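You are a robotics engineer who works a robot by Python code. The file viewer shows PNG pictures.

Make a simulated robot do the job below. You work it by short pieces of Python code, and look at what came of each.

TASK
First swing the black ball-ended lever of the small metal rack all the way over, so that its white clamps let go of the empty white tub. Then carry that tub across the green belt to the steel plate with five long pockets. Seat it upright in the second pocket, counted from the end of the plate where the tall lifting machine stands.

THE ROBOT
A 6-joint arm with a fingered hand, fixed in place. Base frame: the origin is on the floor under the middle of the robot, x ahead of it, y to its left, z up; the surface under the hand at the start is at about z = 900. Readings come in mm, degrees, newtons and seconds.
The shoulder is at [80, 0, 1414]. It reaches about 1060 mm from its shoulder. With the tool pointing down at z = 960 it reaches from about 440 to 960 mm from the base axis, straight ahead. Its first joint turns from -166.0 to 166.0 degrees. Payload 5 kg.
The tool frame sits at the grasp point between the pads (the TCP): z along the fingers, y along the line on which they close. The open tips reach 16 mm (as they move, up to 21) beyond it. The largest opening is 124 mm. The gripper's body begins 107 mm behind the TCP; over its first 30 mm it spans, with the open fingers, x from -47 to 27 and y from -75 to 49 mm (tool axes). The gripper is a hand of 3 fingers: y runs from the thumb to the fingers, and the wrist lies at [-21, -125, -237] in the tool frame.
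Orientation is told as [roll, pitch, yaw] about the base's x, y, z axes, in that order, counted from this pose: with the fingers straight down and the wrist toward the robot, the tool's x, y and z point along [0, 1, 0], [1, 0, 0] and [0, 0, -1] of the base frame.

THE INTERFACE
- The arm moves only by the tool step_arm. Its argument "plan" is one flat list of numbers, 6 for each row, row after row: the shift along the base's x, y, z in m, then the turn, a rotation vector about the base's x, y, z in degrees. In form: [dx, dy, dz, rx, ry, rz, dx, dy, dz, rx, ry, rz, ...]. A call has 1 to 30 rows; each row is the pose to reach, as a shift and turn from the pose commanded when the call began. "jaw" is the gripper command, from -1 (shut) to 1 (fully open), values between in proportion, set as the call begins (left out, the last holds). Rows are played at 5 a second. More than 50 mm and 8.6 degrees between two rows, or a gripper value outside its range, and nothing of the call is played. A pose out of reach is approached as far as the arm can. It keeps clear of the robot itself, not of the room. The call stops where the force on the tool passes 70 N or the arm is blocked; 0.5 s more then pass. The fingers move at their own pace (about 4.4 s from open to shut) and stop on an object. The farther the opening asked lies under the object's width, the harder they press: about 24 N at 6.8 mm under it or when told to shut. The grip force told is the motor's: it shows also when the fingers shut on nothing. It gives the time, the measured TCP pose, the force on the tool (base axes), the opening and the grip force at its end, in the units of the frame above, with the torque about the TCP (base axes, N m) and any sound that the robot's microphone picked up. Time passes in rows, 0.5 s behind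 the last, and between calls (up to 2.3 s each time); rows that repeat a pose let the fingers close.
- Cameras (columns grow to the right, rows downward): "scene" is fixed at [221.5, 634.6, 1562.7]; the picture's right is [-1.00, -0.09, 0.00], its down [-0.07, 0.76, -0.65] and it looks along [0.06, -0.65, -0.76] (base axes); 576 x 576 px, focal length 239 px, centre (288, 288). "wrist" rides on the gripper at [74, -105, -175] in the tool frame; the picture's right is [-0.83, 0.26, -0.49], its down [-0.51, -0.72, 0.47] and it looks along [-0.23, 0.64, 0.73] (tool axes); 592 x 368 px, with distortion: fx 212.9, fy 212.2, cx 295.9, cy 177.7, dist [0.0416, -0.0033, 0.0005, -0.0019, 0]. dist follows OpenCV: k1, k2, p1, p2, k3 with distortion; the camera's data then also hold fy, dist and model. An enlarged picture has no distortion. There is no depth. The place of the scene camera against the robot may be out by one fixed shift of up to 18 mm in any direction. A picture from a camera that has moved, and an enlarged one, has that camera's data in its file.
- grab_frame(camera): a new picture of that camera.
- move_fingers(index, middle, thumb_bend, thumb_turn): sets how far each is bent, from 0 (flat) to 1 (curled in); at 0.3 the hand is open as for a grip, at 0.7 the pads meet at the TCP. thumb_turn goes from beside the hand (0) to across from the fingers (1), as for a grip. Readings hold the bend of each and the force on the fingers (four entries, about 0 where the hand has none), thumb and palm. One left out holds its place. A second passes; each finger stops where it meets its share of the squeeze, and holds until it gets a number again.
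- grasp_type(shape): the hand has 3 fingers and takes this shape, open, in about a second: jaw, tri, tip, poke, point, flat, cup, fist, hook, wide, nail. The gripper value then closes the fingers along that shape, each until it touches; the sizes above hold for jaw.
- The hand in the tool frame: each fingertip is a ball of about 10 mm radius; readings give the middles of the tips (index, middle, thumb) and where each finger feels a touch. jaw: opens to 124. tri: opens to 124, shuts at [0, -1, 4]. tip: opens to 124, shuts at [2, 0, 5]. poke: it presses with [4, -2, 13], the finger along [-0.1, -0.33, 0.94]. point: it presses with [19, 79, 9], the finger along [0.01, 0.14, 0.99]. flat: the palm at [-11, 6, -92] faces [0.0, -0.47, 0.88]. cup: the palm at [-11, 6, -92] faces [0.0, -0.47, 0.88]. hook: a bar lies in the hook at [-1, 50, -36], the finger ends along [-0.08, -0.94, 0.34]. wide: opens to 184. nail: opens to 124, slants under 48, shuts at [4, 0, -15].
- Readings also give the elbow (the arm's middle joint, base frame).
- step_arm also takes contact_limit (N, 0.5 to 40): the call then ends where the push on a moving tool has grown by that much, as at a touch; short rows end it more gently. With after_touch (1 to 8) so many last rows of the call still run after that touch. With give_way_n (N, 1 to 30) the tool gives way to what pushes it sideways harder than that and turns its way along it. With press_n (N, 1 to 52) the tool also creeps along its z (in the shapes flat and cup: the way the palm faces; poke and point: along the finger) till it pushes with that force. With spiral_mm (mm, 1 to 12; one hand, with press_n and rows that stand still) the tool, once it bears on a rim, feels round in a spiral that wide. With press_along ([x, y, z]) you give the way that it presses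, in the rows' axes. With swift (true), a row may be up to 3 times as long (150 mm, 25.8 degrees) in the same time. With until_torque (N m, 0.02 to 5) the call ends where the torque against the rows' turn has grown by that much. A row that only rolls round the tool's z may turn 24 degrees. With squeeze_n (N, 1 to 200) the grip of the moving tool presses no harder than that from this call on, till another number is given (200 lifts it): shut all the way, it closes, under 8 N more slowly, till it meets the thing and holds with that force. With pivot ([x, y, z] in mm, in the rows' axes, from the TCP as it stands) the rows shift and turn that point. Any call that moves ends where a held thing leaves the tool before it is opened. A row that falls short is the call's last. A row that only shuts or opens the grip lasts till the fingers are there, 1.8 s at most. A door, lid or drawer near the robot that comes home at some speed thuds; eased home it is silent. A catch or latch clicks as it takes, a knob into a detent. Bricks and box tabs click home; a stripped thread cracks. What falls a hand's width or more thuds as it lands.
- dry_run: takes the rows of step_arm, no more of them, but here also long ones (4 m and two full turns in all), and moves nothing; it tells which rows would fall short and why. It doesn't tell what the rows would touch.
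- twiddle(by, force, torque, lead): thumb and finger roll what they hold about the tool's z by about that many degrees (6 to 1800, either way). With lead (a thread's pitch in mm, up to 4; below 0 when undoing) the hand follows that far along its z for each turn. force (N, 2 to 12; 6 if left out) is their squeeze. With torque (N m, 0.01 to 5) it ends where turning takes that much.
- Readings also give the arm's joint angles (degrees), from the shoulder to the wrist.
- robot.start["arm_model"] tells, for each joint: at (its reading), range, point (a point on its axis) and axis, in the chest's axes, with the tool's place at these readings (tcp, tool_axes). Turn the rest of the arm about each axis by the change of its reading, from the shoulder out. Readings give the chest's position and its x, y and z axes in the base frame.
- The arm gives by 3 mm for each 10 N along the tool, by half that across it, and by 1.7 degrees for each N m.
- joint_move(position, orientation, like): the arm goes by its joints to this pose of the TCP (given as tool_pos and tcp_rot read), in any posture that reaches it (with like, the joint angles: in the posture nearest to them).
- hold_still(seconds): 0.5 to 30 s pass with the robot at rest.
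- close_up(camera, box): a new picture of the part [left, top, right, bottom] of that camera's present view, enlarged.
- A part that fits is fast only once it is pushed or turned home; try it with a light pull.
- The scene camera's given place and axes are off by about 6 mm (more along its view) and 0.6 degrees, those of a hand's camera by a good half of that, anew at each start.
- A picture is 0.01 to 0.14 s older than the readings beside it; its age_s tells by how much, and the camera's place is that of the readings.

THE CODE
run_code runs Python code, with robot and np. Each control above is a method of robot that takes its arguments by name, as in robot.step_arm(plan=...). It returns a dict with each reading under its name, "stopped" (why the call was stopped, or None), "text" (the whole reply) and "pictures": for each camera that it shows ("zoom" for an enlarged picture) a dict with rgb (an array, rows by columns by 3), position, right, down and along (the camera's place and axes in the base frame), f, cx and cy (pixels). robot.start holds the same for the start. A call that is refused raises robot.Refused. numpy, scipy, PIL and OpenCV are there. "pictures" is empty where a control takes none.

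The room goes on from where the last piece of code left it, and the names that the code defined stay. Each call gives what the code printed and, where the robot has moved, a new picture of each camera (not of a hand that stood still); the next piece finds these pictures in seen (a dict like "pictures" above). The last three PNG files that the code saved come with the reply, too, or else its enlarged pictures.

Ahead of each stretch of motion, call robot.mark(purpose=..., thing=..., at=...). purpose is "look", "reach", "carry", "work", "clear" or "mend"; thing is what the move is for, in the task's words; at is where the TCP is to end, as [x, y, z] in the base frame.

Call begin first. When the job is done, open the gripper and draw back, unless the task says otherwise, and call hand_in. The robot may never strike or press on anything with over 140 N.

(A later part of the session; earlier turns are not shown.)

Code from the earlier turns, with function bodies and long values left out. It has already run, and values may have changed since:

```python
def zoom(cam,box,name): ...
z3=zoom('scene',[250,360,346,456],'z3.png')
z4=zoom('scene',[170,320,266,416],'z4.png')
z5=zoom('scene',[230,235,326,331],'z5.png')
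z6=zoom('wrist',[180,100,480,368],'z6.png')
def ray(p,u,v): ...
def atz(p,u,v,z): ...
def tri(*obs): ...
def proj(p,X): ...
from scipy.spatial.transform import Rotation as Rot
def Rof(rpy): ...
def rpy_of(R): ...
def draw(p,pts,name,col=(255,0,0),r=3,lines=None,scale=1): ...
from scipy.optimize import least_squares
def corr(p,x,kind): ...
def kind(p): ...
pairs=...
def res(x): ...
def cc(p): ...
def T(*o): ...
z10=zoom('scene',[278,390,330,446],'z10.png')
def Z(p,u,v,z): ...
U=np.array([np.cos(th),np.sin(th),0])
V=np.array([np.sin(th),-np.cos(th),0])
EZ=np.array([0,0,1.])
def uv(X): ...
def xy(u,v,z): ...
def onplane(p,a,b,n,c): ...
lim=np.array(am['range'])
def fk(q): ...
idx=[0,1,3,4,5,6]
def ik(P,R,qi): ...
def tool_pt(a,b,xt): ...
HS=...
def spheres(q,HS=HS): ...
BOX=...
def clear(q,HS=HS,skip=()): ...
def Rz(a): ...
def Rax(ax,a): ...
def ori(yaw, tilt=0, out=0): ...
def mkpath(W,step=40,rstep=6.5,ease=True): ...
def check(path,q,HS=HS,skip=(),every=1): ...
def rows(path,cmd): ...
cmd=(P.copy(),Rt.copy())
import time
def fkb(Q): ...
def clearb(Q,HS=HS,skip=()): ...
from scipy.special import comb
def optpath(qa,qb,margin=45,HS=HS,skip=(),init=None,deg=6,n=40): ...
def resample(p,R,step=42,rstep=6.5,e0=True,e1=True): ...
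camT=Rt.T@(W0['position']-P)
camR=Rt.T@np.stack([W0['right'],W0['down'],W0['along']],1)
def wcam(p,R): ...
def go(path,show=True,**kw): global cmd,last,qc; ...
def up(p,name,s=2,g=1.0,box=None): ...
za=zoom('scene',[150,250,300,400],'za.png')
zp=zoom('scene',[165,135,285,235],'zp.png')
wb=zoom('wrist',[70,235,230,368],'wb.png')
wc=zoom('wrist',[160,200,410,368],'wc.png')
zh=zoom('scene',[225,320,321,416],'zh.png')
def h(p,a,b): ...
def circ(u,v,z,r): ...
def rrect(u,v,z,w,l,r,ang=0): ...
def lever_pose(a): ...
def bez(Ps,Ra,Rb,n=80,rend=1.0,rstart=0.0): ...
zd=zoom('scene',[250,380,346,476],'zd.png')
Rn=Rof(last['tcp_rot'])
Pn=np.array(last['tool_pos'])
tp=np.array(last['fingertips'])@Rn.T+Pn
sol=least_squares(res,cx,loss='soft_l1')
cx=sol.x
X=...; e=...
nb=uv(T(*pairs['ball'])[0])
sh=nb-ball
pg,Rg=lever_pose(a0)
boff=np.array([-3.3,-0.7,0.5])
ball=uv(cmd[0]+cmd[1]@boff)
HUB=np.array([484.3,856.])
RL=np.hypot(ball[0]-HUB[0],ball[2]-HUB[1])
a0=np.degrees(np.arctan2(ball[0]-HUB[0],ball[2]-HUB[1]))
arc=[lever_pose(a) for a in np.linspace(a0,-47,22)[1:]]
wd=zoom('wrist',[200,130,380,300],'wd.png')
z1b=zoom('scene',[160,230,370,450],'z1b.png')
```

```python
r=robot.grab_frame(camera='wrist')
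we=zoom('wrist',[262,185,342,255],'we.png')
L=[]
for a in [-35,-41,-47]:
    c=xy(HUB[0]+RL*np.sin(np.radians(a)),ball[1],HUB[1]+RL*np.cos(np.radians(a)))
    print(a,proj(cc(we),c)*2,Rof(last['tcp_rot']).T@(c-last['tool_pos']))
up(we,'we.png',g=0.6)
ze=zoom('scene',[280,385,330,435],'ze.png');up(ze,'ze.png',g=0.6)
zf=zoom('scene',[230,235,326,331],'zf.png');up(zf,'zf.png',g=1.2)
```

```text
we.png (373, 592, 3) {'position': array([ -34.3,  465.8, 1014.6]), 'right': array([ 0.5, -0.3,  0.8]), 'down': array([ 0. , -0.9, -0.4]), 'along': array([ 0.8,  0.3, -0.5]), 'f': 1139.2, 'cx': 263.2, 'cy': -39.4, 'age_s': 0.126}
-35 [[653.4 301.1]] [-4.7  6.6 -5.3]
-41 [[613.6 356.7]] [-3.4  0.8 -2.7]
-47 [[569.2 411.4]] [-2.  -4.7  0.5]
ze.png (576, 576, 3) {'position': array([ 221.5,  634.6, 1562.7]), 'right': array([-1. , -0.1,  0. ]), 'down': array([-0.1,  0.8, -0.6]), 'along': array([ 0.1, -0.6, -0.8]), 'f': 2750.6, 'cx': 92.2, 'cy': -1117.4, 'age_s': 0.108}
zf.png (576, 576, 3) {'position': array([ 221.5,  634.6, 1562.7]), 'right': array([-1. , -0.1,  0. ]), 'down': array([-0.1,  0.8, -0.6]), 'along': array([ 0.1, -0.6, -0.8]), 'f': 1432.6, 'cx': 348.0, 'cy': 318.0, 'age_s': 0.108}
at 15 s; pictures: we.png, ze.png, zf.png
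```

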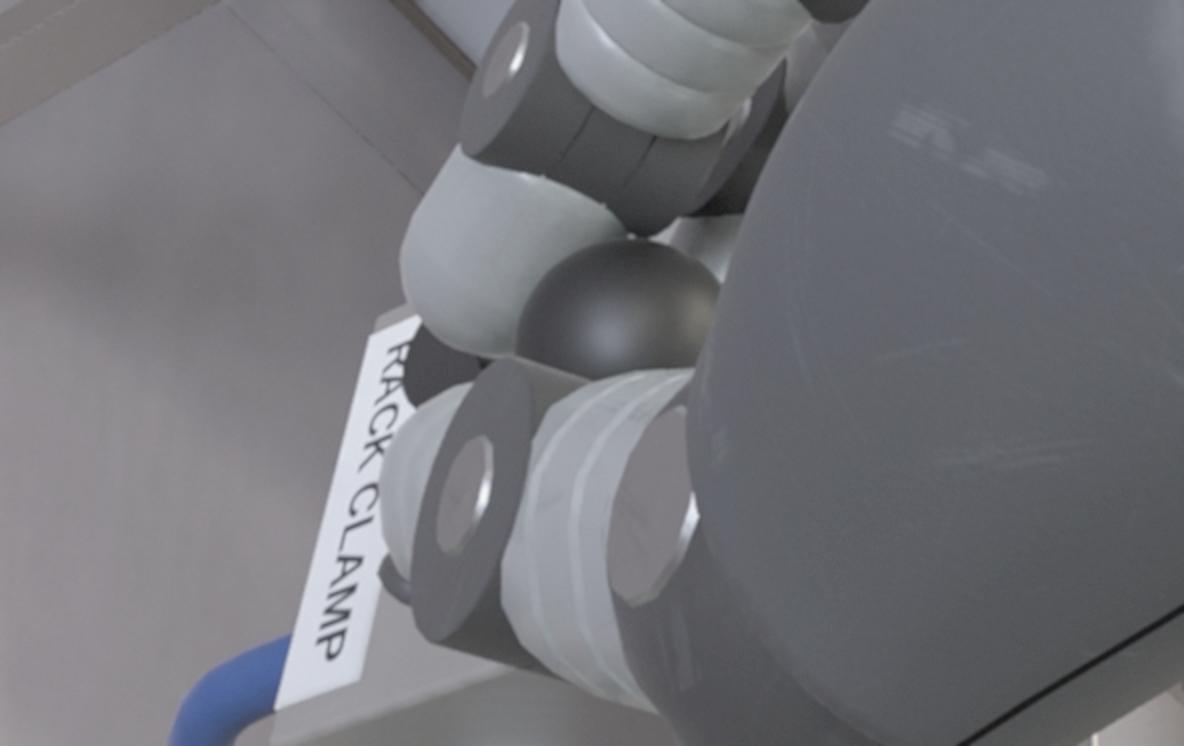

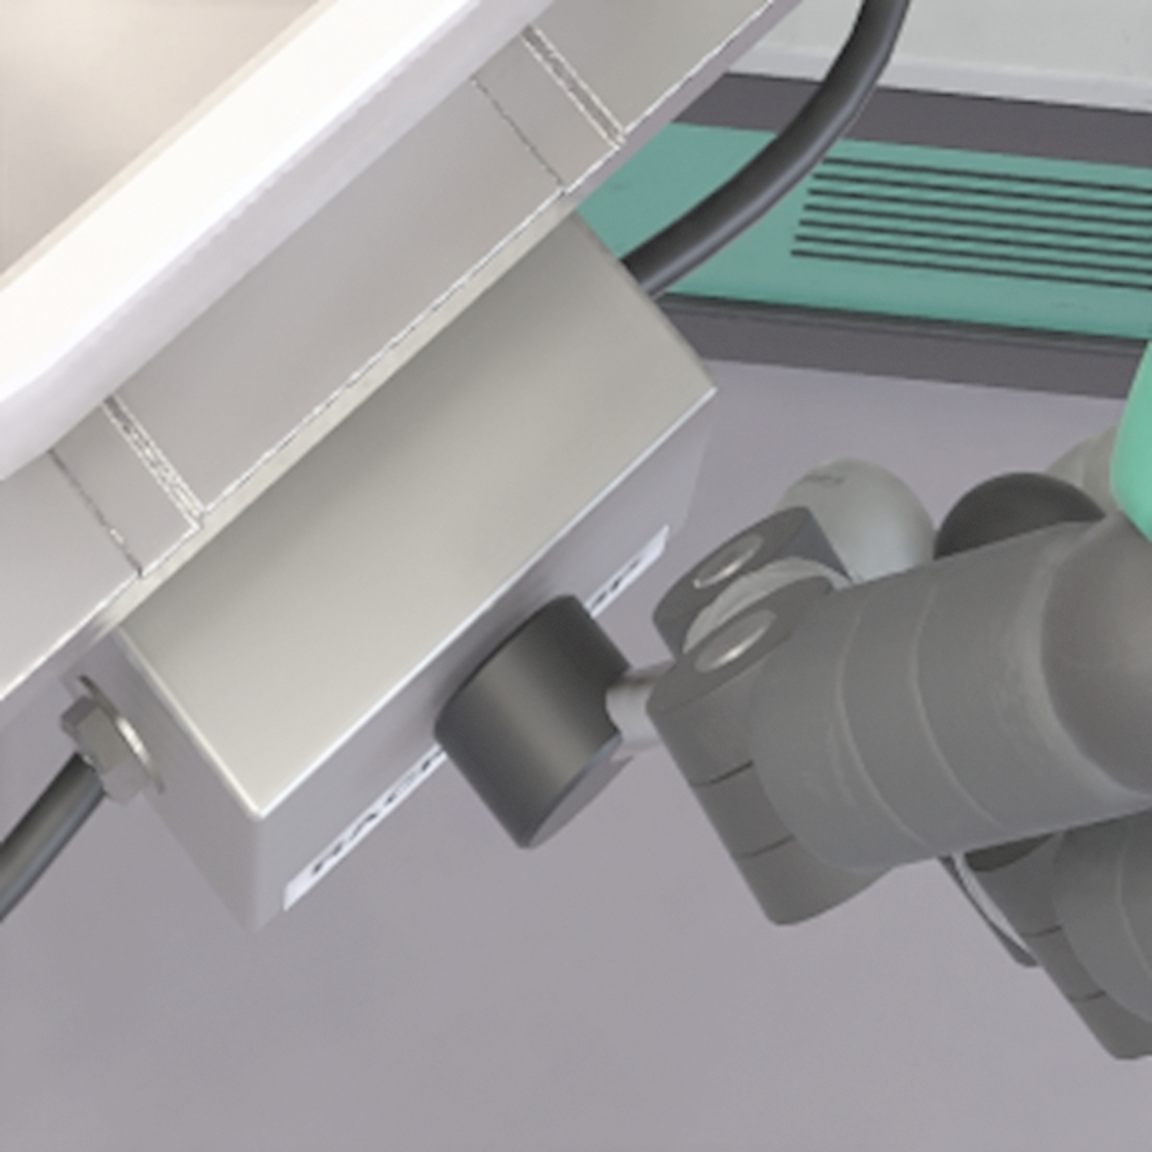

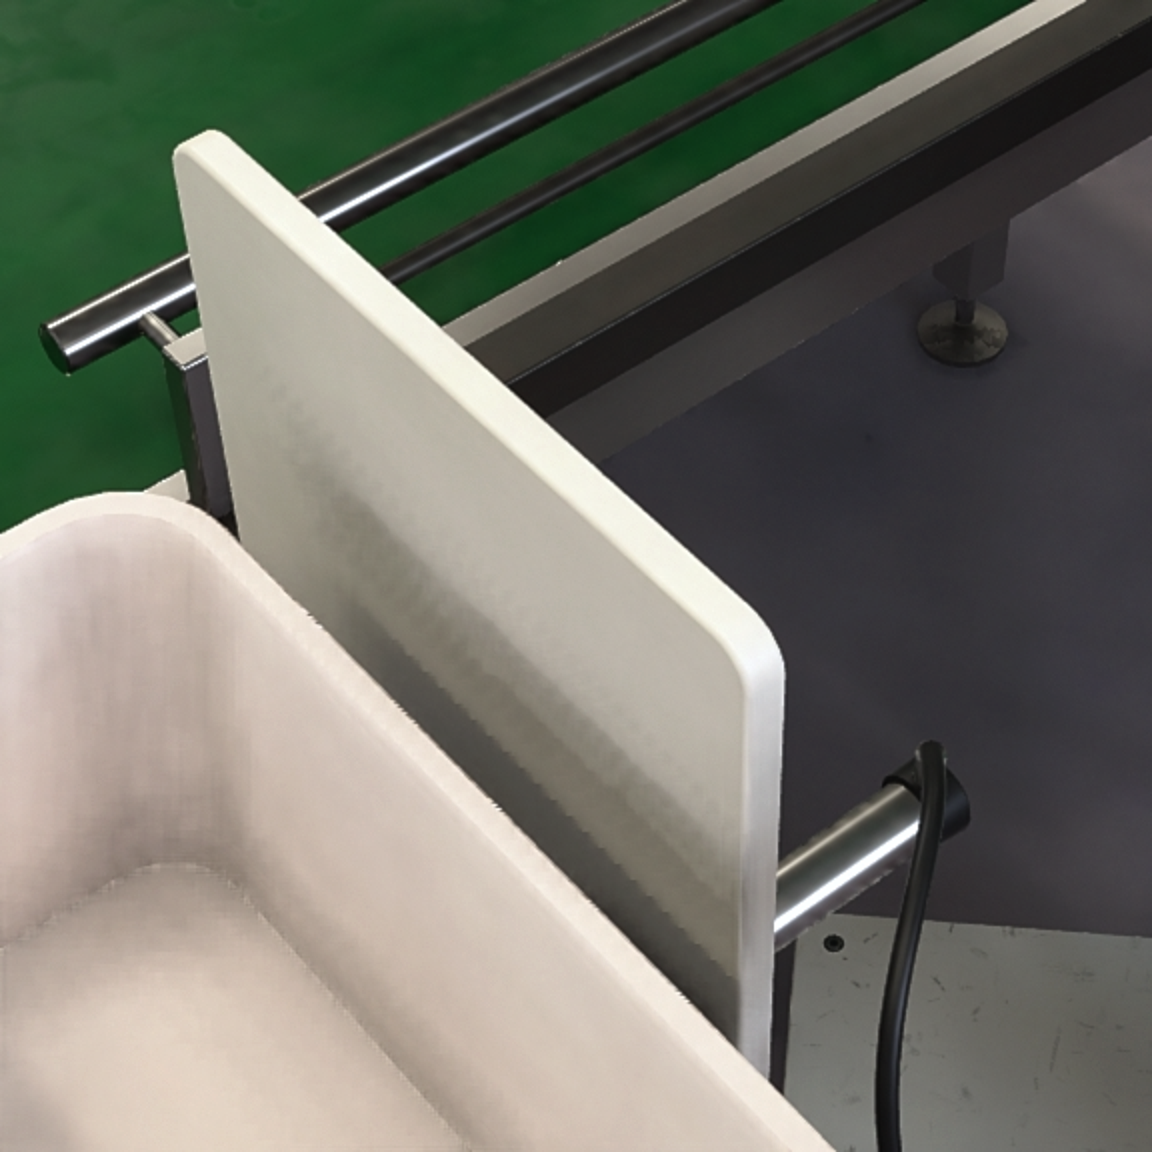

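```python
X,e=T(h(we,625,346),h(ze,1030,585));print(uv(X),e)
b0=uv(T(*pairs['ball'])[0]);b1=uv(onplane(ze,515,292.5,V,b0[1]));print(b0,b1)
uc=(uv(T(*pairs['boxa'])[0])[0]+uv(T(*pairs['boxb'])[0])[0])/2;print(uc)
for b in (b0,uv(X)): print(np.degrees(np.arctan2(b[0]-uc,b[2]-854)),np.hypot(b[0]-uc,b[2]-854))
```

```text
[ 444.3 -235.3  904. ] [0.7, 0.7]
[ 527.5 -235.4  901.2] [ 446.1 -235.4  912.8]
484.441970016775
42.351718148795456 63.86771974875577
-38.75534315902388 64.17183110078624
at 15 s; pictures: none, as the robot has not moved
```

```python
arc=[lever_pose(a) for a in np.linspace(-47,-55,7)[1:]]
robot.mark(purpose='work',thing='black ball-ended lever',at=arc[-1][0].tolist())
r=go(arc,contact_limit=10)
we=zoom('wrist',[262,185,342,255],'we.png');up(we,'we.png',g=0.6)
ze2=zoom('scene',[280,385,330,435],'ze.png');up(ze2,'ze.png',g=0.6)
```

```text
clock: 16.1
tool_pos: [145.4, 478.1, 897.1]
tcp_rot: [-19.0, -13.6, 48.2]
contact_force: [11.7, 5.3, 4.0]
torque: [-0.04, -0.41, -0.22]
gripper_width: 6.3
grasp_force: 13.5
shape: jaw
bend: [0.68, 0.68, 0.67, 1.0]
finger forces: [12.3, 23.4, 0.0, 0.1, 11.6, 0.0]
fingertips: [[7.6, 11.3, 5.1], [-15.5, 13.4, 5.6], [1.0, -13.8, 3.5]]
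touch: [[3.6, 10.1, -0.6], [-10.8, 12.8, 11.3], [-2.1, -7.0, -0.2]]
joint angles: [-103.8, -0.1, 0.0, 110.9, -51.0, -90.5, 41.1]
elbow: [69.6, 39.8, 1000.1]
joints allow a turn about the tool's z of: [50.0, -120.0]
chest position: [-1.1, 1.1, 1411.6]
chest axes: [[1.0, 0.0, -0.0003], [0.0, 1.0, -0.0001], [0.0003, 0.0001, 1.0]]
heard: click
uv [ 439.2 -238.3  897.1] cmd [ 433.9 -239.5  891.3] [-18.5 -12.7  48.8] F uv [12.1  4.4  4. ]
we.png (373, 592, 3) {'position': array([ -39.2,  460.6, 1009.5]), 'right': array([ 0.5, -0.4,  0.8]), 'down': array([ 0. , -0.9, -0.4]), 'along': array([ 0.9,  0.3, -0.4]), 'f': 1139.2, 'cx': 263.2, 'cy': -39.4, 'age_s': 0.094}
ze.png (576, 576, 3) {'position': array([ 221.5,  634.6, 1562.7]), 'right': array([-1. , -0.1,  0. ]), 'down': array([-0.1,  0.8, -0.6]), 'along': array([ 0.1, -0.6, -0.8]), 'f': 2750.6, 'cx': 92.2, 'cy': -1117.4, 'age_s': 0.109}
at 16 s; pictures: scene, wrist, we.png, ze.png
```

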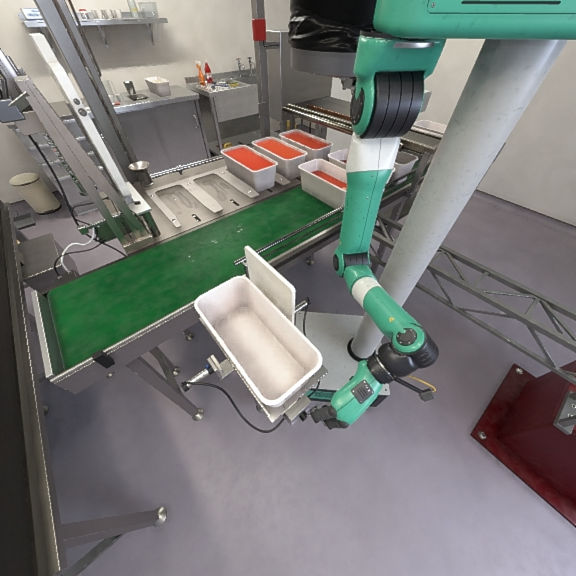

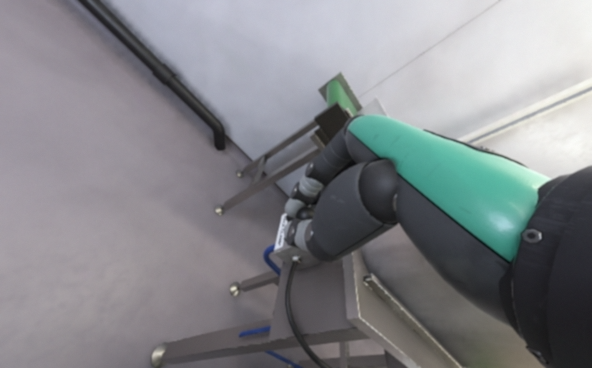

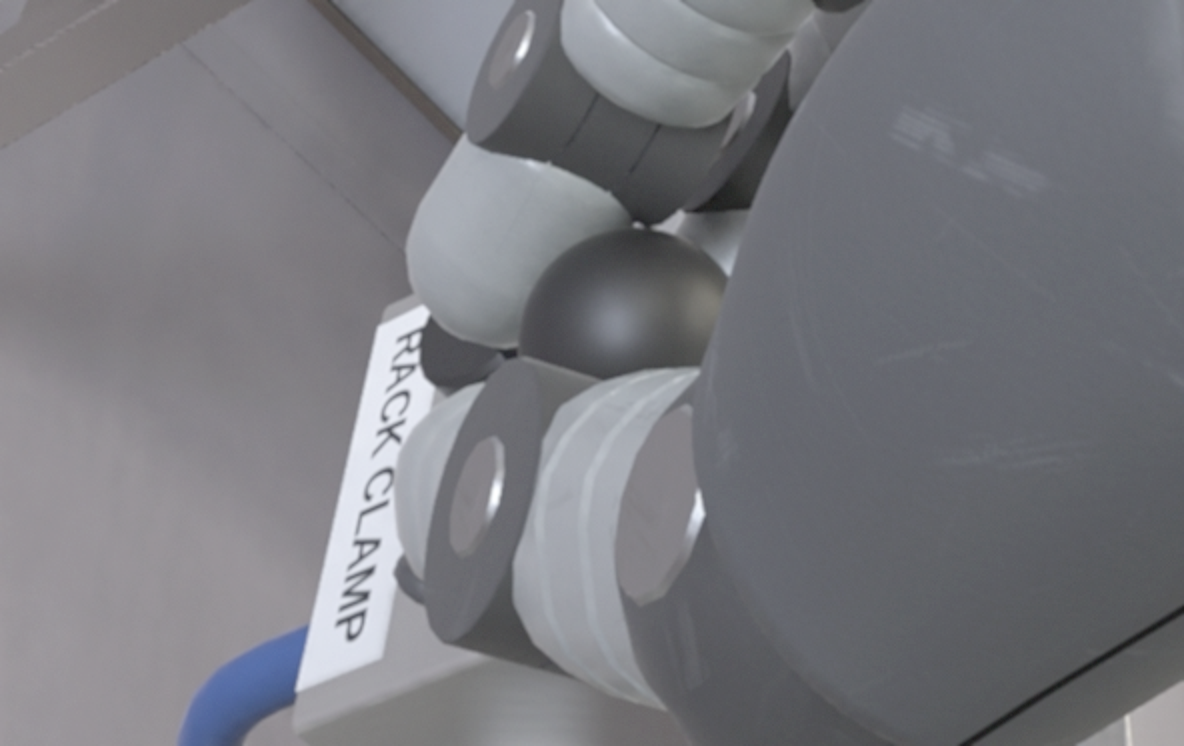

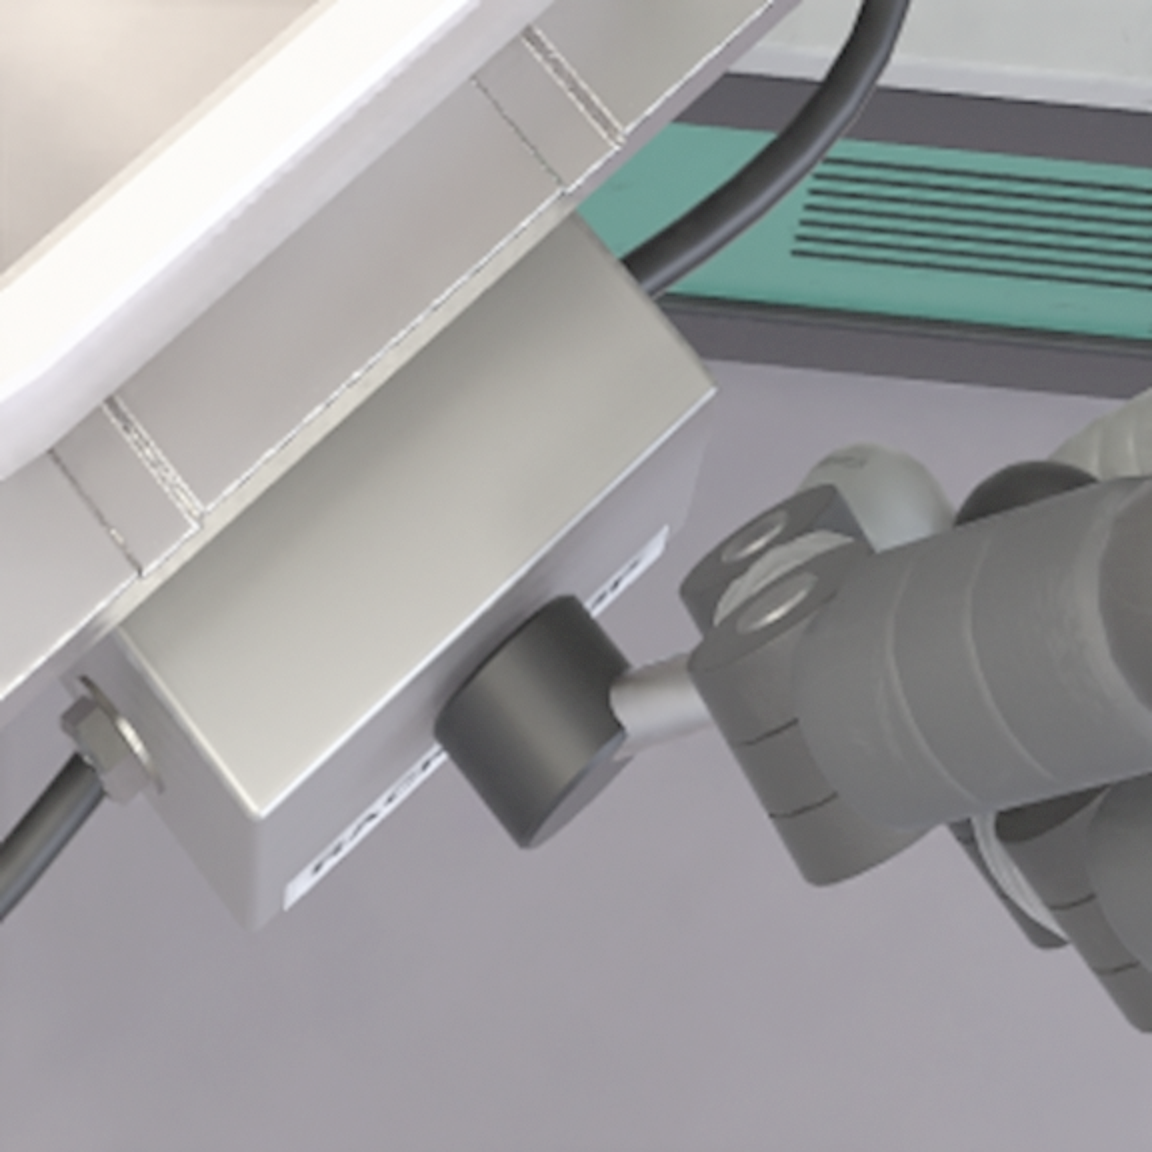

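```python
X,e=T(h(we,630,335),h(ze2,1048,573));b=uv(X);print(b,e,np.degrees(np.arctan2(b[0]-uc,b[2]-854)))
wf=zoom('wrist',[340,240,540,368],'wf.png');up(wf,'wf.png',g=0.7)
for uu in [365,380,395]:
    E=onplane(zf,742/2,690/2,U,uu);print(uv(E),uv(onplane(zf,173/2,155/2,U,uu)),uv(onplane(zf,450/2,385/2,U,uu)),[np.round(proj(cc(wf),[E[0],E[1],z])[0]*2) for z in (920,960,1000)])
print(uv(Z(z3,472,67,918)))
for z in (975,995): print('pad',[uv(Z(z1b,a/2,b/2,z)) for a,b in [(291,660),(303,654),(360,745),(348,754),(276,675),(313,737)]])
for z in [960,980]:
    print(z,'Lcap',uv(Z(z5,470,400,z)),'Rcap',uv(Z(z4,92,408,z)))
print('guide',[(uv(X),e) for X,e in [T(h(zd,238,410),h(wb,862,80))]])
for z in [1035,1040]:
    print(z,'wrist inner +u',uv(Z(wc,560/2,140/2,z)),'outer',uv(Z(wc,570/2,128/2,z)),uv(Z(wc,930/2,327/2,z)),'inner -v',uv(Z(wc,350/2,340/2,z)),'outer +v',uv(Z(wc,1050/2,590/2,z)))
    print('   scene inner +u',uv(Z(zh,100/2,410/2,z)),'outer',uv(Z(zh,70/2,460/2,z)),'inner -v',uv(Z(zh,760/2,850/2,z)),'outer +v',uv(Z(za,260,137,z)),'outer -u',uv(Z(za,480,214,z)),'outer -v',uv(Z(zh,800/2,885/2,z)))
print('floor',uv(Z(wc,560/2,385/2,921)),uv(Z(zh,520/2,115/2,921)),uv(Z(wc,780/2,600/2,921)),uv(Z(za,305,241,921)))
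```

```text
[ 441.7 -235.5  903.8] [0.5, 0.5] -40.62966700648439
wf.png (373, 592, 3) {'position': array([ -39.2,  460.6, 1009.5]), 'right': array([ 0.5, -0.4,  0.8]), 'down': array([ 0. , -0.9, -0.4]), 'along': array([ 0.9,  0.3, -0.4]), 'f': 633.6, 'cx': -116.7, 'cy': -177.7, 'age_s': 0.094}
[ 365.   -10.2 1091.5] [ 365.   205.  1092.1] [ 365.    90.2 1102.3] [array([581., 857.]), array([827., 855.]), array([1116.,  853.])]
[ 380.   -27.5 1119.9] [ 380.   174.4 1120.5] [ 380.    66.7 1130. ] [array([519., 727.]), array([754., 714.]), array([1030.,  700.])]
[ 395.   -44.7 1148.4] [ 395.   143.9 1148.9] [ 395.    43.3 1157.8] [array([459., 601.]), array([684., 579.]), array([949., 554.])]
[ 371.  -174.5  918. ]
pad [array([596.4,  32.9, 975. ]), array([590.4,  31.9, 975. ]), array([591.3, -25. , 975. ]), array([597.7, -25.2, 975. ]), array([605.6,  30.6, 975. ]), array([606.4,  -7.8, 975. ])]
pad [array([596.8,  21.7, 995. ]), array([591. ,  20.8, 995. ]), array([591.9, -34.2, 995. ]), array([598.1, -34.4, 995. ]), array([605.7,  19.4, 995. ]), array([606.4, -17.6, 995. ])]
960 Lcap [279.6   9.7 960. ] Rcap [680.9   6.7 960. ]
980 Lcap [290.7  -0.4 980. ] Rcap [678.4  -3.3 980. ]
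guide [(array([ 556.1, -160.9,  930.8]), [0.0, 0.0])]
1035 wrist inner +u [ 563. -107. 1035.] outer [ 569.2 -102.7 1035. ] [ 569.6  126.9 1035. ] inner -v [ 485.8 -169.5 1035. ] outer +v [ 478.4  182.  1035. ]
   scene inner +u [ 555.2  -29.7 1035. ] outer [ 564.8  -34.7 1035. ] inner -v [ 509.  -171.7 1035. ] outer +v [ 482.1  176.8 1035. ] outer -u [ 398.7   17.9 1035. ] outer -v [ 507.4 -180.5 1035. ]
1040 wrist inner +u [ 558.8 -111.9 1040. ] outer [ 564.8 -107.7 1040. ] [ 565.3  116.  1040. ] inner -v [ 483.6 -172.8 1040. ] outer +v [ 476.3  169.6 1040. ]
   scene inner +u [ 555.7  -32.2 1040. ] outer [ 565.2  -37.2 1040. ] inner -v [ 510.  -172.8 1040. ] outer +v [ 483.3  172.3 1040. ] outer -u [ 400.7   15.  1040. ] outer -v [ 508.3 -181.5 1040. ]
floor [545.3   8.7 921. ] [421.6  28.7 921. ] [486.6 152.6 921. ] [480.8 155.6 921. ]
at 16 s; pictures: wf.png
```

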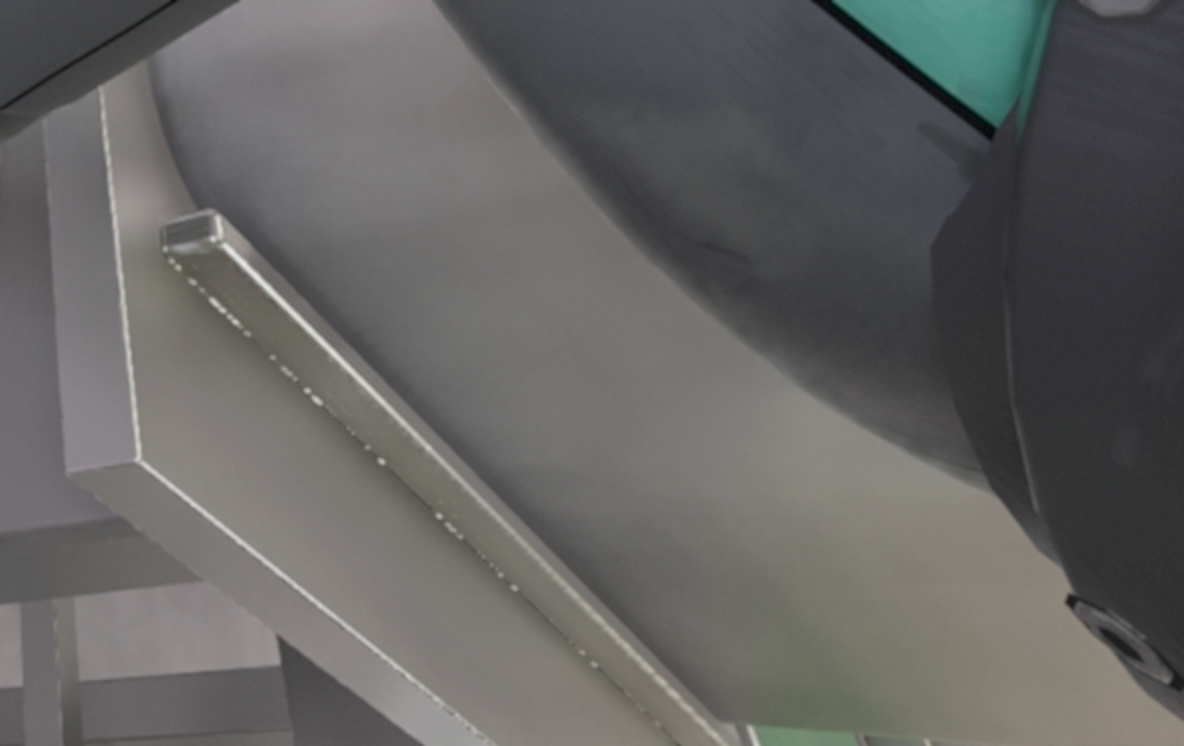

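```python
wg=zoom('wrist',[430,310,560,368],'wg.png')
L=[[xy(uu,vv,z) for z in (900,zt)] for uu,vv,zt in [(365,-10,1100),(372,-18,1115),(380,-27,1130)]]
draw(cc(wg),None,'wg.png',lines=L,scale=2)
Wf=robot.grab_frame(camera='wrist')['pictures']['wrist'];up(Wf,'wf2.png',s=6,box=(400,280,592,368),g=0.7)
def toolray(p,a,b,xt):
    d=camR@np.array([(a-p['cx'])/p['f'],(b-p['cy'])/p['f'],1]);return camT+d*(xt-camT[0])/d[0]
for n,a,b,xt in [('th ip',590,440,11),('th mcp',668,455,14),('dip',608,266,19),('pip',680,165,22)]: print(n,toolray(wd,a/2,b/2,xt))
for n,a,b,xt in [('th ip',226,252,11),('th mcp',263,207,14)]: print('open',n,toolray(z6,a,b,xt))
print(tool_pt(838,910,11),tool_pt(721,750,14),tool_pt(343,933,20),tool_pt(325,818,23))
```

```text
wg.png (373, 592, 3) {'position': array([ -39.2,  460.6, 1009.5]), 'right': array([ 0.5, -0.4,  0.8]), 'down': array([ 0. , -0.9, -0.4]), 'along': array([ 0.9,  0.3, -0.4]), 'f': 1041.8, 'cx': -632.7, 'cy': -541.3, 'age_s': 0.094}
th ip [ 11.  -18.3 -12.4]
th mcp [ 14.  -36.4 -54.2]
dip [ 19.   23.7 -10.5]
pip [ 22.   31.7 -42.3]
open th ip [ 11.  -61.3 -21.8]
open th mcp [ 14.  -46.5 -56.1]
[ 11.  -63.7 -22.2] [ 14.  -49.1 -61.5] [ 20.   65.3 -14.9] [ 23.   54.5 -45.1]
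at 16 s; pictures: wg.png, wf2.png
```

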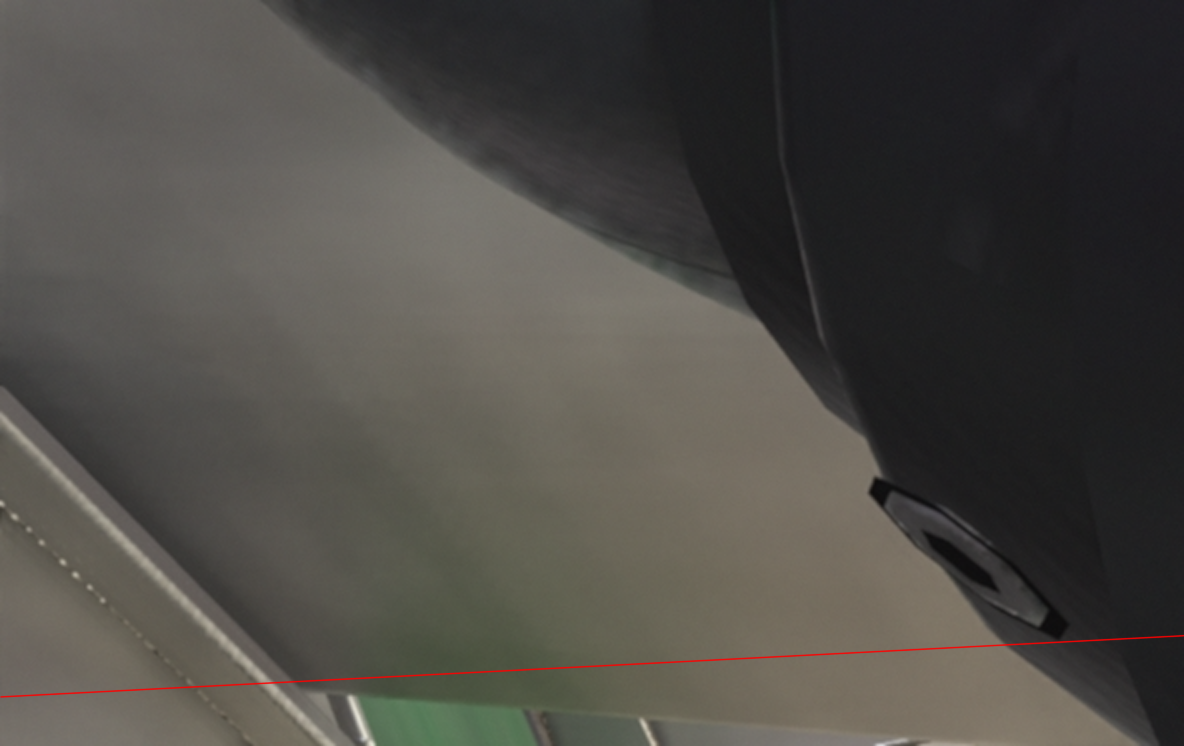

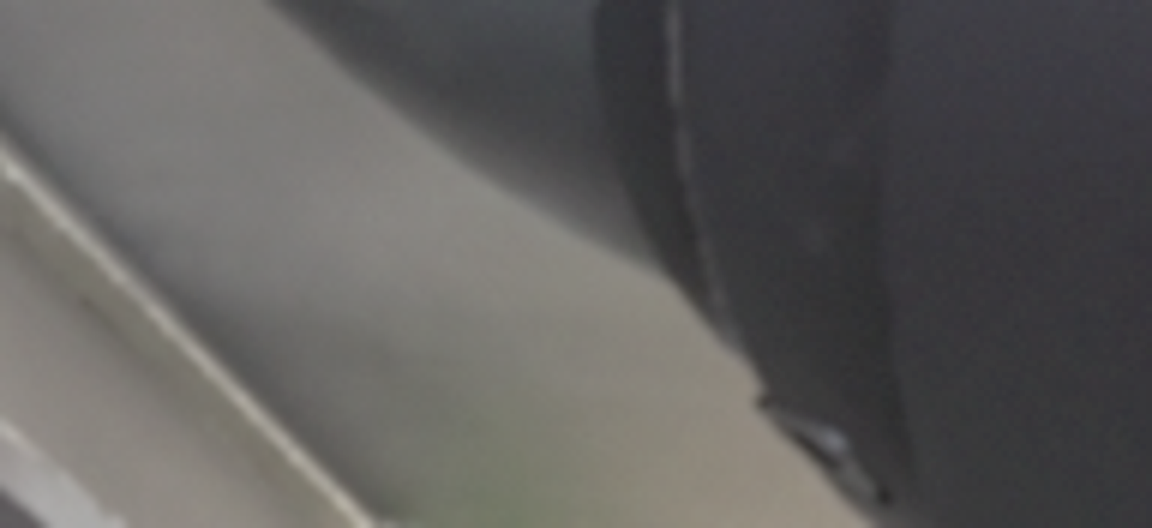

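```python
pk={'L_back':(272,540),'L_taper':(490,722),'L_tip':(560,806),'back1':(300,513),'back2':(440,464),'R_back':(500,474),'R_taper':(725,640),'R_tip':(835,698),'p1R_back':(165,582),'p1R_taper':(385,778),'p1R_tip':(476,841),'p3L_tip':(904,668),'sC':(231,567),'sD':(558,460),'sF':(811,636),'sA':(87,914),'sE':(465,770),'sG':(1118,518)}
for z in (916,922):
    print(z,{k:np.round(uv(Z(zp,a/2,b/2,z))[:2],1).tolist() for k,(a,b) in pk.items()})
for z in (1015,1020,1025):
    print('tub3',z,[np.round(uv(Z(zp,a/2,b/2,z))[:2],1).tolist() for a,b in [(600,303),(800,427),(850,240),(1040,336),(640,214),(980,414)]])
print('slot',uv(Z(zp,670/2,745/2,900)),uv(Z(zp,302/2,890/2,900)))
for k in ['board']: BOX.pop(k)
BOX['board']=([364,-25,900],[377,185,1125]);BOX['board2']=([352,-12,900],[366,207,1105]);BOX['board3']=([340,0,900],[354,230,1083])
BOX['tub']=([400,-183,900],[566,173,1040]);BOX['cylL']=([283,-22,955],[385,20,1008])
HSc=[((8,10,5),11),((-16,10,5),11),((0,-11,4),11),((-3,27,-40),27),((-3,32,-70),27),((-3,38,-97),32),((0,-16,-15),14),((0,-35,-55),18),((0,-30,-88),21),((0,-26,-113),22)]+HS[10:]
for tilt in (20,25,30,35):
  for out in (-12,):
    R=ori(44.6,tilt,out)
    q,e=ik(xy(552,-15,990),R,qc);print(tilt,out,'pick',q[idx],round(e,1),clear(q,HSc,skip=('tub','cylR')),'cam',uv(xy(552,-15,990)+R@camT))
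    q,e=ik(xy(187,880,972),R,[40,50,0,50,30,-60,-50]);print('      place',q[idx],round(e,1),clear(q,HSc,skip=('tub','belt')))
```

```text
916 {'L_back': [186.1, 1047.4], 'L_taper': [184.7, 791.2], 'L_tip': [196.0, 698.4], 'back1': [159.0, 1067.8], 'back2': [65.9, 1072.4], 'R_back': [44.2, 1037.9], 'R_taper': [44.8, 785.4], 'R_tip': [32.1, 697.2], 'p1R_back': [254.2, 1039.6], 'p1R_taper': [251.7, 777.1], 'p1R_tip': [243.3, 697.2], 'p3L_tip': [-13.7, 699.4], 'sC': [218.1, 1032.4], 'sD': [8.1, 1032.0], 'sF': [6.1, 759.4], 'sA': [415.3, 758.8], 'sE': [216.8, 758.1], 'sG': [-208.2, 759.7]}
922 {'L_back': [190.1, 1034.8], 'L_taper': [188.7, 781.0], 'L_tip': [199.9, 689.1], 'back1': [163.2, 1054.9], 'back2': [71.0, 1059.5], 'R_back': [49.5, 1025.3], 'R_taper': [50.1, 775.3], 'R_tip': [37.6, 687.9], 'p1R_back': [257.5, 1027.0], 'p1R_taper': [255.1, 767.0], 'p1R_tip': [246.8, 687.9], 'p3L_tip': [-7.9, 690.0], 'sC': [221.7, 1019.9], 'sD': [13.8, 1019.6], 'sF': [11.8, 749.5], 'sA': [417.1, 748.9], 'sE': [220.5, 748.2], 'sG': [-200.5, 749.8]}
tub3 1015 [[-13.6, 982.0], [-14.9, 779.6], [-173.5, 967.4], [-179.5, 789.8], [-98.0, 1079.9], [-96.6, 732.5]]
tub3 1020 [[-7.8, 970.2], [-9.1, 769.6], [-166.3, 955.7], [-172.2, 779.7], [-91.4, 1067.1], [-90.0, 723.0]]
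tub3 1025 [[-2.0, 958.4], [-3.3, 759.6], [-159.0, 944.0], [-164.8, 769.7], [-84.8, 1054.4], [-83.4, 713.5]]
slot [111.6 737.8 900. ] [320.8 737.9 900. ]
20 -12 pick [ -62.7   15.   117.3  -27.  -110.4   -0.9] 0.0 (-13, 'board', 'fore0.5') cam [ 486.  -150.8 1146.5]
      place [ 41.1  64.9  23.5  25.3 -68.6 -95.3] 0.0 (24, 'filler', 'upper0.6')
25 -12 pick [ -65.2   15.3  115.6  -32.7 -109.9   -2.1] 0.0 (-5, 'board', 'fore0.5') cam [ 486.  -163.9 1134.1]
      place [ 40.9  56.5  39.6  24.5 -71.  -94. ] 0.0 (39, 'filler', 'upper0.6')
30 -12 pick [ -67.7   15.5  113.7  -38.1 -109.4   -3.2] 0.0 (5, 'board', 'fore0.5') cam [ 486.  -175.9 1120.6]
      place [ 40.8  51.1  48.8  24.2 -69.9 -94.5] 0.0 (54, 'filler', 'upper0.6')
35 -12 pick [ -69.9   15.7  111.4  -43.4 -108.7   -4.1] 0.0 (15, 'hoseL2', 'fore0.2') cam [ 486.  -186.7 1106. ]
      place [ 40.7  46.7  55.6  24.2 -67.5 -95.5] 0.0 (68, 'filler', 'upper0.6')
at 16 s; pictures: none, as the robot has not moved
```

```python
def tubpts():
    o=[]
    for z,w,l in [(0,128,326),(40,136,329),(80,143,333),(118,165,354)]:
        for v in np.linspace(-l/2+10,l/2-10,9): o+= [(w/2,v,z),(-w/2,v,z)]
        for u in (-w/2+15,0,w/2-15): o+=[(u,l/2,z),(u,-l/2,z)]
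    return np.array([xy(*p) for p in o])
TUB0=xy(483,-4.7,919)
def optcarry(qa,qb,HSx,Rup,margin=30,wt=300,deg=7,n=44,init=None):
    t=np.linspace(0,1,n);B=np.stack([comb(deg,k)*t**k*(1-t)**(deg-k) for k in range(deg+1)],1)
    def Qof(x):
        Q=np.zeros((n,7));Q[:,idx]=B@np.vstack([qa[idx],x.reshape(-1,6),qb[idx]]);return Q
    d0=clearb(np.array([qa,qb]),HSx,('tub',))[0]
    m=np.minimum(margin,np.minimum(d0[0]+t[:,None]*120,d0[1]+(1-t[:,None])*120))
    def f(x):
        Q=Qof(x);d,p,R=clearb(Q,HSx,('tub',))
        dr=Rot.from_matrix(R[1:]@R[:-1].transpose(0,2,1)).as_rotvec()
        ql=np.maximum(0,np.maximum(lim[idx,0]+4-Q[:,idx],Q[:,idx]-lim[idx,1]+5))
        return np.r_[np.diff(p,axis=0).ravel(),300*dr.ravel(),2*np.diff(Q,axis=0).ravel(),5*np.maximum(0,m-d).ravel(),40*ql.ravel(),wt*(R@Rup)[:,:2].ravel()]
    x0=np.linspace(qa[idx],qb[idx],deg+1)[1:-1] if init is None else init
    s=least_squares(f,np.ravel(x0),max_nfev=60)
    return Qof(s.x),s.cost
BOX['rack']=([368,-178,800],[562,175,932])
Rk=ori(44.6,35,-11);pk_=xy(552,-33,992)
HSt=HSc+[(tuple(np.round(Rk.T@(TUB0+p-pk_))),0) for p in tubpts()]
qa,e=ik(pk_+EZ*25,Rk,qc);print(qa,e,clear(qa,HSt,('tub',)))
pp=pk_+xy(118,880,900)-TUB0
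qb,e=ik(pp+xy(12,-15,60),Rk,[40,50,0,50,30,-60,-90]);print(qb,e,clear(qb,HSt,('tub',)))
for wt in (80,):
    t0=time.time();Q,cst=optcarry(qa,qb,HSt,Rk.T@EZ,wt=wt);print(cst,time.time()-t0)
    p_,R_,_=fkb(Q)
    for i in range(0,len(Q),2): print(uv(p_[i]),uv(np.degrees(Rot.from_matrix(R_[i]@Rk.T).as_rotvec())),Q[i][idx],clear(Q[i],HSt,('tub',)))
```

```text
[ -72.1   18.1    0.   112.6  -45.1 -111.4   -5.4] 1.0697142462543201e-11 (2, 'cylR', '(8, 10, 5)')
[ 39.7  42.    0.   73.9  23.  -79.7 -89.3] 6.180288180600136e-13 (39, 'belt', '(np.float64(19.0), np.float64(10.0), np.float64(76.0))')
26650.36401141479 6.375571966171265
[ 552.  -33. 1017.] [-0.  0.  0.] [ -72.1   18.1  112.6  -45.1 -111.4   -5.4] (2, 'cylR', '(8, 10, 5)')
[ 554.   -42.8 1077.4] [-6.2  6.2  6.9] [ -76.6   18.7  118.6  -52.6 -108.5  -14.1] (12, 'cylR', '(np.float64(19.0), np.float64(10.0), np.float64(76.0))')
[ 571.1   -1.2 1108.6] [-6.4 13.1 11.5] [ -71.6   16.   126.2  -48.5 -101.1  -19.4] (28, 'hoseL2', 'upper1.0')
[ 586.5   60.9 1130.1] [-5.2 18.1 13.5] [-61.9  14.  132.1 -39.5 -95.1 -24. ] (28, 'board', 'fore0.5')
[ 592.2  129.1 1145.8] [-4.2 20.2 13.7] [-50.8  13.9 135.2 -29.7 -92.7 -29. ] (29, 'board', 'fore0.5')
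[ 587.8  196.3 1155.5] [-3.8 19.3 12.7] [-40.3  15.6 135.9 -21.5 -93.8 -34.3] (30, 'board', '(np.float64(88.0), np.float64(-171.0), np.float64(-85.0))')
[ 573.6  257.7 1160.3] [-3.6 16.1 11. ] [-31.5  18.3 135.2 -15.8 -97.4 -39.4] (29, 'board', 'fore0.4')
[ 551.6  309.2 1161.9] [-3.2 11.8  8.9] [ -24.4   21.   133.9  -12.6 -102.1  -43.7] (28, 'board', '(np.float64(101.0), np.float64(-153.0), np.float64(-51.0))')
[ 525.   349.6 1161.3] [-2.6  7.7  6.3] [ -19.1   23.   132.8  -11.4 -106.4  -46.9] (32, 'board3', 'fore0.2')
[ 497.7  380.6 1158.8] [-2.   4.6  3.3] [ -14.9   24.1  132.1  -11.4 -109.5  -48.9] (36, 'board3', '(np.float64(152.0), np.float64(-119.0), np.float64(5.0))')
[ 472.5  406.4 1154.5] [-1.6  2.7  0.1] [ -11.3   24.3  131.7  -11.6 -111.   -50. ] (31, 'lift', '(np.float64(-194.0), np.float64(14.0), np.float64(80.0))')
[ 450.9  431.7 1148.9] [-1.5  1.8 -2.8] [  -7.7   23.9  131.1  -11.3 -110.7  -50.6] (30, 'lift', '(np.float64(-186.0), np.float64(28.0), np.float64(71.0))')
[ 432.9  460.4 1142.3] [-1.6  1.5 -4.9] [  -3.8   23.7  129.7  -10.  -109.2  -51.3] (48, 'rail', 'upper1.0')
[ 417.5  495.1 1135.1] [-1.5  1.2 -6.1] [   0.8   24.1  127.1   -7.5 -107.1  -52.7] (39, 'rail', 'upper1.0')
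[ 402.2  536.8 1127.5] [-1.   0.6 -6.2] [   5.9   25.5  122.8   -3.9 -104.7  -55.2] (31, 'rail', 'upper1.0')
[ 384.   584.2 1119.8] [-0.1 -0.2 -5.4] [  11.5   27.9  117.1    0.6 -102.5  -58.8] (29, 'rail', 'upper1.0')
[ 360.5  633.8 1112.4] [ 1.  -1.1 -3.9] [  17.3   30.9  110.3    5.3 -100.4  -63.4] (39, 'rail', 'upper1.0')
[ 331.9  680.9 1104.3] [ 1.8 -1.6 -2.3] [ 22.7  33.9 103.4   9.8 -98.1 -68.5] (52, 'rail', 'upper1.0')
[ 301.1  721.7 1093.4] [ 2.  -1.6 -1.2] [ 27.5  36.   97.2  13.6 -95.  -73.3] (62, 'rail', 'upper1.0')
[ 271.6  755.1 1077.5] [ 1.2 -1.  -0.9] [ 31.3  36.9  92.1  16.3 -90.7 -77.5] (67, 'rail', 'upper1.0')
[ 244.6  783.7 1057. ] [-0.2 -0.2 -1.4] [ 34.5  37.   87.4  18.5 -85.4 -81.1] (63, 'belt', '(np.float64(152.0), np.float64(-23.0), np.float64(-13.0))')
[ 216.7  815.8 1037.6] [-0.9  0.2 -1.3] [ 37.7  38.9  80.2  21.  -80.7 -85.6] (42, 'belt', '(np.float64(144.0), np.float64(-133.0), np.float64(14.0))')
at 16 s; pictures: none, as the robot has not moved
```

```python
Pn=np.array(last['tool_pos']);Rn=Rof(last['tcp_rot'])
rel=lever_pose(-46)
print(uv(rel[0]),uv(Pn))
pv=xy(478,-252,1062);Rv=ori(37,28,3)
print(proj(wcam(pv,Rv),np.array([xy(370,-15,1110),xy(370,-15,1000),xy(370,190,1110)])))
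for yaw,out in [(37,3),(32,3),(30,0),(26,0)]:
  for u_ in (450,478):
    Rv=ori(yaw,28,out);pv=xy(u_,-252,1062);q,e=ik(pv,Rv,qc)
    print(yaw,out,u_,q[idx],e>1,proj(wcam(pv,Rv),np.array([xy(370,-15,1110),xy(370,-15,1000),xy(370,190,1110)])).tolist())
for pos,out in [((552,-33,992),-11),((558,-52,1020),-8),((562,-75,1050),-5),((562,-100,1075),-2),((540,-180,1085),0)]:
    q,e=ik(xy(*pos),ori(44.6,35,out),qc);print(pos,out,q[idx],e>1,clear(q,HSc,('tub',)))
```

```text
[ 440.1 -239.5  898.8] [ 439.2 -238.3  897.1]
[[417.4 389.2]
 [333.5 366.2]
 [438.8 389.6]]
37 3 450 [-101.5   20.8  111.5  -58.  -115.    17.9] True [[412.99986712994644, 358.4032600457922], [334.44869980146404, 341.90877846299736], [434.77948942115376, 368.0847756525852]]
37 3 478 [ -98.9   23.8  108.2  -56.5 -115.    17.2] True [[417.3942805787543, 389.23260622155965], [333.4748680466716, 366.1514983615864], [438.83415830499405, 389.6046767706742]]
32 3 450 [-101.2   21.2  109.4  -59.4 -115.    21.5] True [[411.01652843131035, 338.57619650835056], [336.6304295058789, 326.1240098038278], [430.1925591724084, 341.7735051656761]]
32 3 478 [ -98.7   24.2  105.9  -57.9 -115.    21. ] True [[415.3013030278255, 366.0806948930001], [336.45524551614034, 348.2560690849762], [433.8782417342454, 360.56199908740916]]
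30 0 450 [-100.    21.7  107.9  -58.  -115.    23.4] True [[409.28610018815573, 327.7729618712448], [337.58093502696653, 313.9311472458479], [428.4900803267491, 326.9733994353528]]
30 0 478 [ -97.5   24.8  104.1  -56.7 -115.    22.9] True [[412.46520168592787, 353.3277343270578], [337.1542799542101, 334.4146008640897], [431.3026166310558, 344.2704073958453]]
26 0 450 [ -99.6   22.   106.4  -58.6 -115.    26.3] True [[408.2292715097177, 313.82667622244117], [339.003087985987, 302.6876459798358], [425.91999223062953, 309.26455387465944]]
26 0 478 [ -97.2   25.2  102.4  -57.4 -115.    25.9] True [[411.441599032614, 337.4870317992736], [339.11460084499925, 321.93776581460247], [428.60779714095173, 325.136289147089]]
(552, -33, 992) -11 [ -72.1   16.2  110.9  -44.2 -108.9   -2.7] False (-10, 'cylR', '(-16, 10, 5)')
(558, -52, 1020) -8 [ -74.3   18.2  112.3  -45.8 -109.5   -3.9] False (18, 'cylR', '(8, 10, 5)')
(562, -75, 1050) -5 [ -76.9   20.6  113.4  -47.8 -110.4   -5.2] False (15, 'hoseL2', 'upper1.0')
(562, -100, 1075) -2 [ -79.9   22.6  114.2  -49.9 -110.8   -5.8] False (14, 'hoseL2', 'upper1.0')
(540, -180, 1085) 0 [ -89.2   26.   109.6  -54.5 -113.1   -0.5] False (26, 'hoseL2', 'upper1.0')
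at 16 s; pictures: none, as the robot has not moved
```

```python
Rh=np.array([(145,803),(200,801),(250,807),(295,819),(330,836),(365,865),(392,900),(420,945),(450,988),(485,1025),(520,1046),(590,1055),(650,1015),(680,980)])/2
Rh=np.stack([np.interp(np.linspace(0,len(Rh)-1,300),np.arange(len(Rh)),Rh[:,k]) for k in (0,1)],1)
c1=cc(z1b);M=np.eye(3)-2*np.outer(U,U);cm=dict(c1);cm['position']=M@c1['position']+2*484.4*U
for k in ('right','down','along'): cm[k]=M@c1[k]
for a,b in [(798,357),(795,400),(787,440),(782,480),(783,530),(793,562),(861,795),(845,840)]:
    o=[tri((c1,a/2,b/2),(cm,*x)) for x in Rh];i=np.argmin([e[0] for X,e in o]);print(uv(o[i][0]),o[i][1])
pv=xy(452,-262,1035);Rv=ori(36,25,8)
print(proj(wcam(pv,Rv),np.array([xy(370,-15,1110),xy(370,-15,1000),xy(370,190,1110)])))
pc=[rel]*4+resample(*bez([rel[0],rel[0]+xy(-6,-18,60),pv-xy(12,6,45),pv],rel[1],Rv,rstart=.2),step=28)
check(pc[3:],qc)
d=robot.dry_run(plan=rows(pc,cmd));print(d['text'])
assert 'every row is in reach' in d['text']
robot.mark(purpose='clear',thing='black ball-ended lever',at=pv.tolist())
r=go(pc,jaw=-0.35,squeeze_n=200)
wg=zoom('wrist',[300,250,500,368],'wg.png');up(wg,'wg.png')
ze3=zoom('scene',[278,385,334,441],'ze.png');up(ze3,'ze.png',g=0.6)
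```

```text
[291.7   3.6 993.7] [0.2, 0.2]
[ 316.7  -20.3 1000.9] [0.2, 0.2]
[331.  -31.1 987.9] [0.1, 0.1]
[341.5 -40.1 969.5] [0.0, 0.0]
[349.8 -52.2 941.6] [0.2, 0.2]
[352.9 -65.4 927.2] [0.0, 0.0]
[ 386.4 -166.   843.3] [0.1, 0.1]
[ 421.4 -183.7  884.6] [0.5, 0.5]
[[455.1 368.1]
 [364.9 356.9]
 [471.7 380. ]]
0 [ 440.1 -239.5  898.8] [-102.4    0.7  112.   -48.1  -91.7   38.6] 0.0 (28, 'hoseL', '(0, -72, 2)')
1 [ 439.4 -241.7  906.3] [-102.6    1.2  112.6  -48.3  -92.7   37.9] 0.0 (31, 'hoseL', '(0, -72, 2)')
2 [ 438.4 -246.2  921.2] [-103.1    2.3  113.8  -48.5  -94.5   36.5] 0.0 (35, 'hoseL', '(0, -72, 2)')
3 [ 437.8 -252.7  943.7] [-103.7    4.4  115.1  -49.2  -97.5   34.2] 0.0 (46, 'tub', '(-16, 72, 5)')
4 [ 438.7 -258.5  966.4] [-104.1    8.   114.6  -50.9 -102.2   31.9] 0.0 (50, 'tub', '(-16, 72, 5)')
5 [ 441.6 -262.4  989.4] [-104.3   12.6  112.7  -53.4 -107.7   29.5] 0.0 (50, 'tub', '(-16, 72, 5)')
6 [ 446.3 -263.7 1012.3] [-103.9   16.8  110.7  -56.  -112.2   26.7] 0.0 (48, 'tub', '(-16, 72, 5)')
7 [ 450.  -262.9 1027.5] [-103.5   18.8  110.4  -57.2 -114.    24.7] 0.0 (46, 'tub', '(-16, 72, 5)')
8 [ 452. -262. 1035.] [-103.2   19.5  110.7  -57.5 -114.5   23.6] 0.0 (45, 'tub', '(-16, 72, 5)')
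every row is in reach
fingertips at the last pose, as now bent (base frame): [[144.0, 516.0, 1029.0], [159.0, 500.0, 1040.0], [128.0, 496.0, 1031.0]]
clock: 19.0
tool_pos: [138.6, 505.0, 1036.3]
tcp_rot: [-25.0, -7.1, 39.3]
contact_force: [-0.2, 0.0, -0.5]
torque: [0.0, 0.02, -0.01]
gripper_width: 42.4
grasp_force: 0.1
shape: jaw
bend: [0.57, 0.57, 0.56, 1.0]
finger forces: [0.0, 0.0, 0.1, 0.1, 0.0, 0.0]
fingertips: [[8.2, 28.8, 5.6], [-15.2, 30.1, 4.4], [0.1, -30.9, 3.6]]
joint angles: [-103.2, 19.6, 0.0, 110.5, -57.2, -114.5, 24.0]
elbow: [41.6, 171.7, 1033.9]
joints allow a turn about the tool's z of: [0.0, -50.0]
chest position: [-1.4, 1.0, 1411.6]
chest axes: [[1.0, 0.0, 0.0], [0.0, 1.0, 0.0], [0.0, 0.0, 1.0]]
uv [ 453.3 -262.3 1036.3] cmd [ 452. -262. 1035.] [-25.2  -7.2  39.4] F uv [-0.1 -0.1 -0.5]
wg.png (373, 592, 3) {'position': array([ -42.6,  535.8, 1146.9]), 'right': array([ 0.5, -0.3,  0.8]), 'down': array([-0.1, -0.9, -0.3]), 'along': array([ 0.9,  0. , -0.5]), 'f': 651.0, 'cx': -12.6, 'cy': -198.2, 'age_s': 0.112}
ze.png (576, 576, 3) {'position': array([ 221.5,  634.6, 1562.7]), 'right': array([-1. , -0.1,  0. ]), 'down': array([-0.1,  0.8, -0.6]), 'along': array([ 0.1, -0.6, -0.8]), 'f': 2455.9, 'cx': 102.9, 'cy': -997.7, 'age_s': 0.127}
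at 19 s; pictures: scene, wrist, wg.png, ze.png
```

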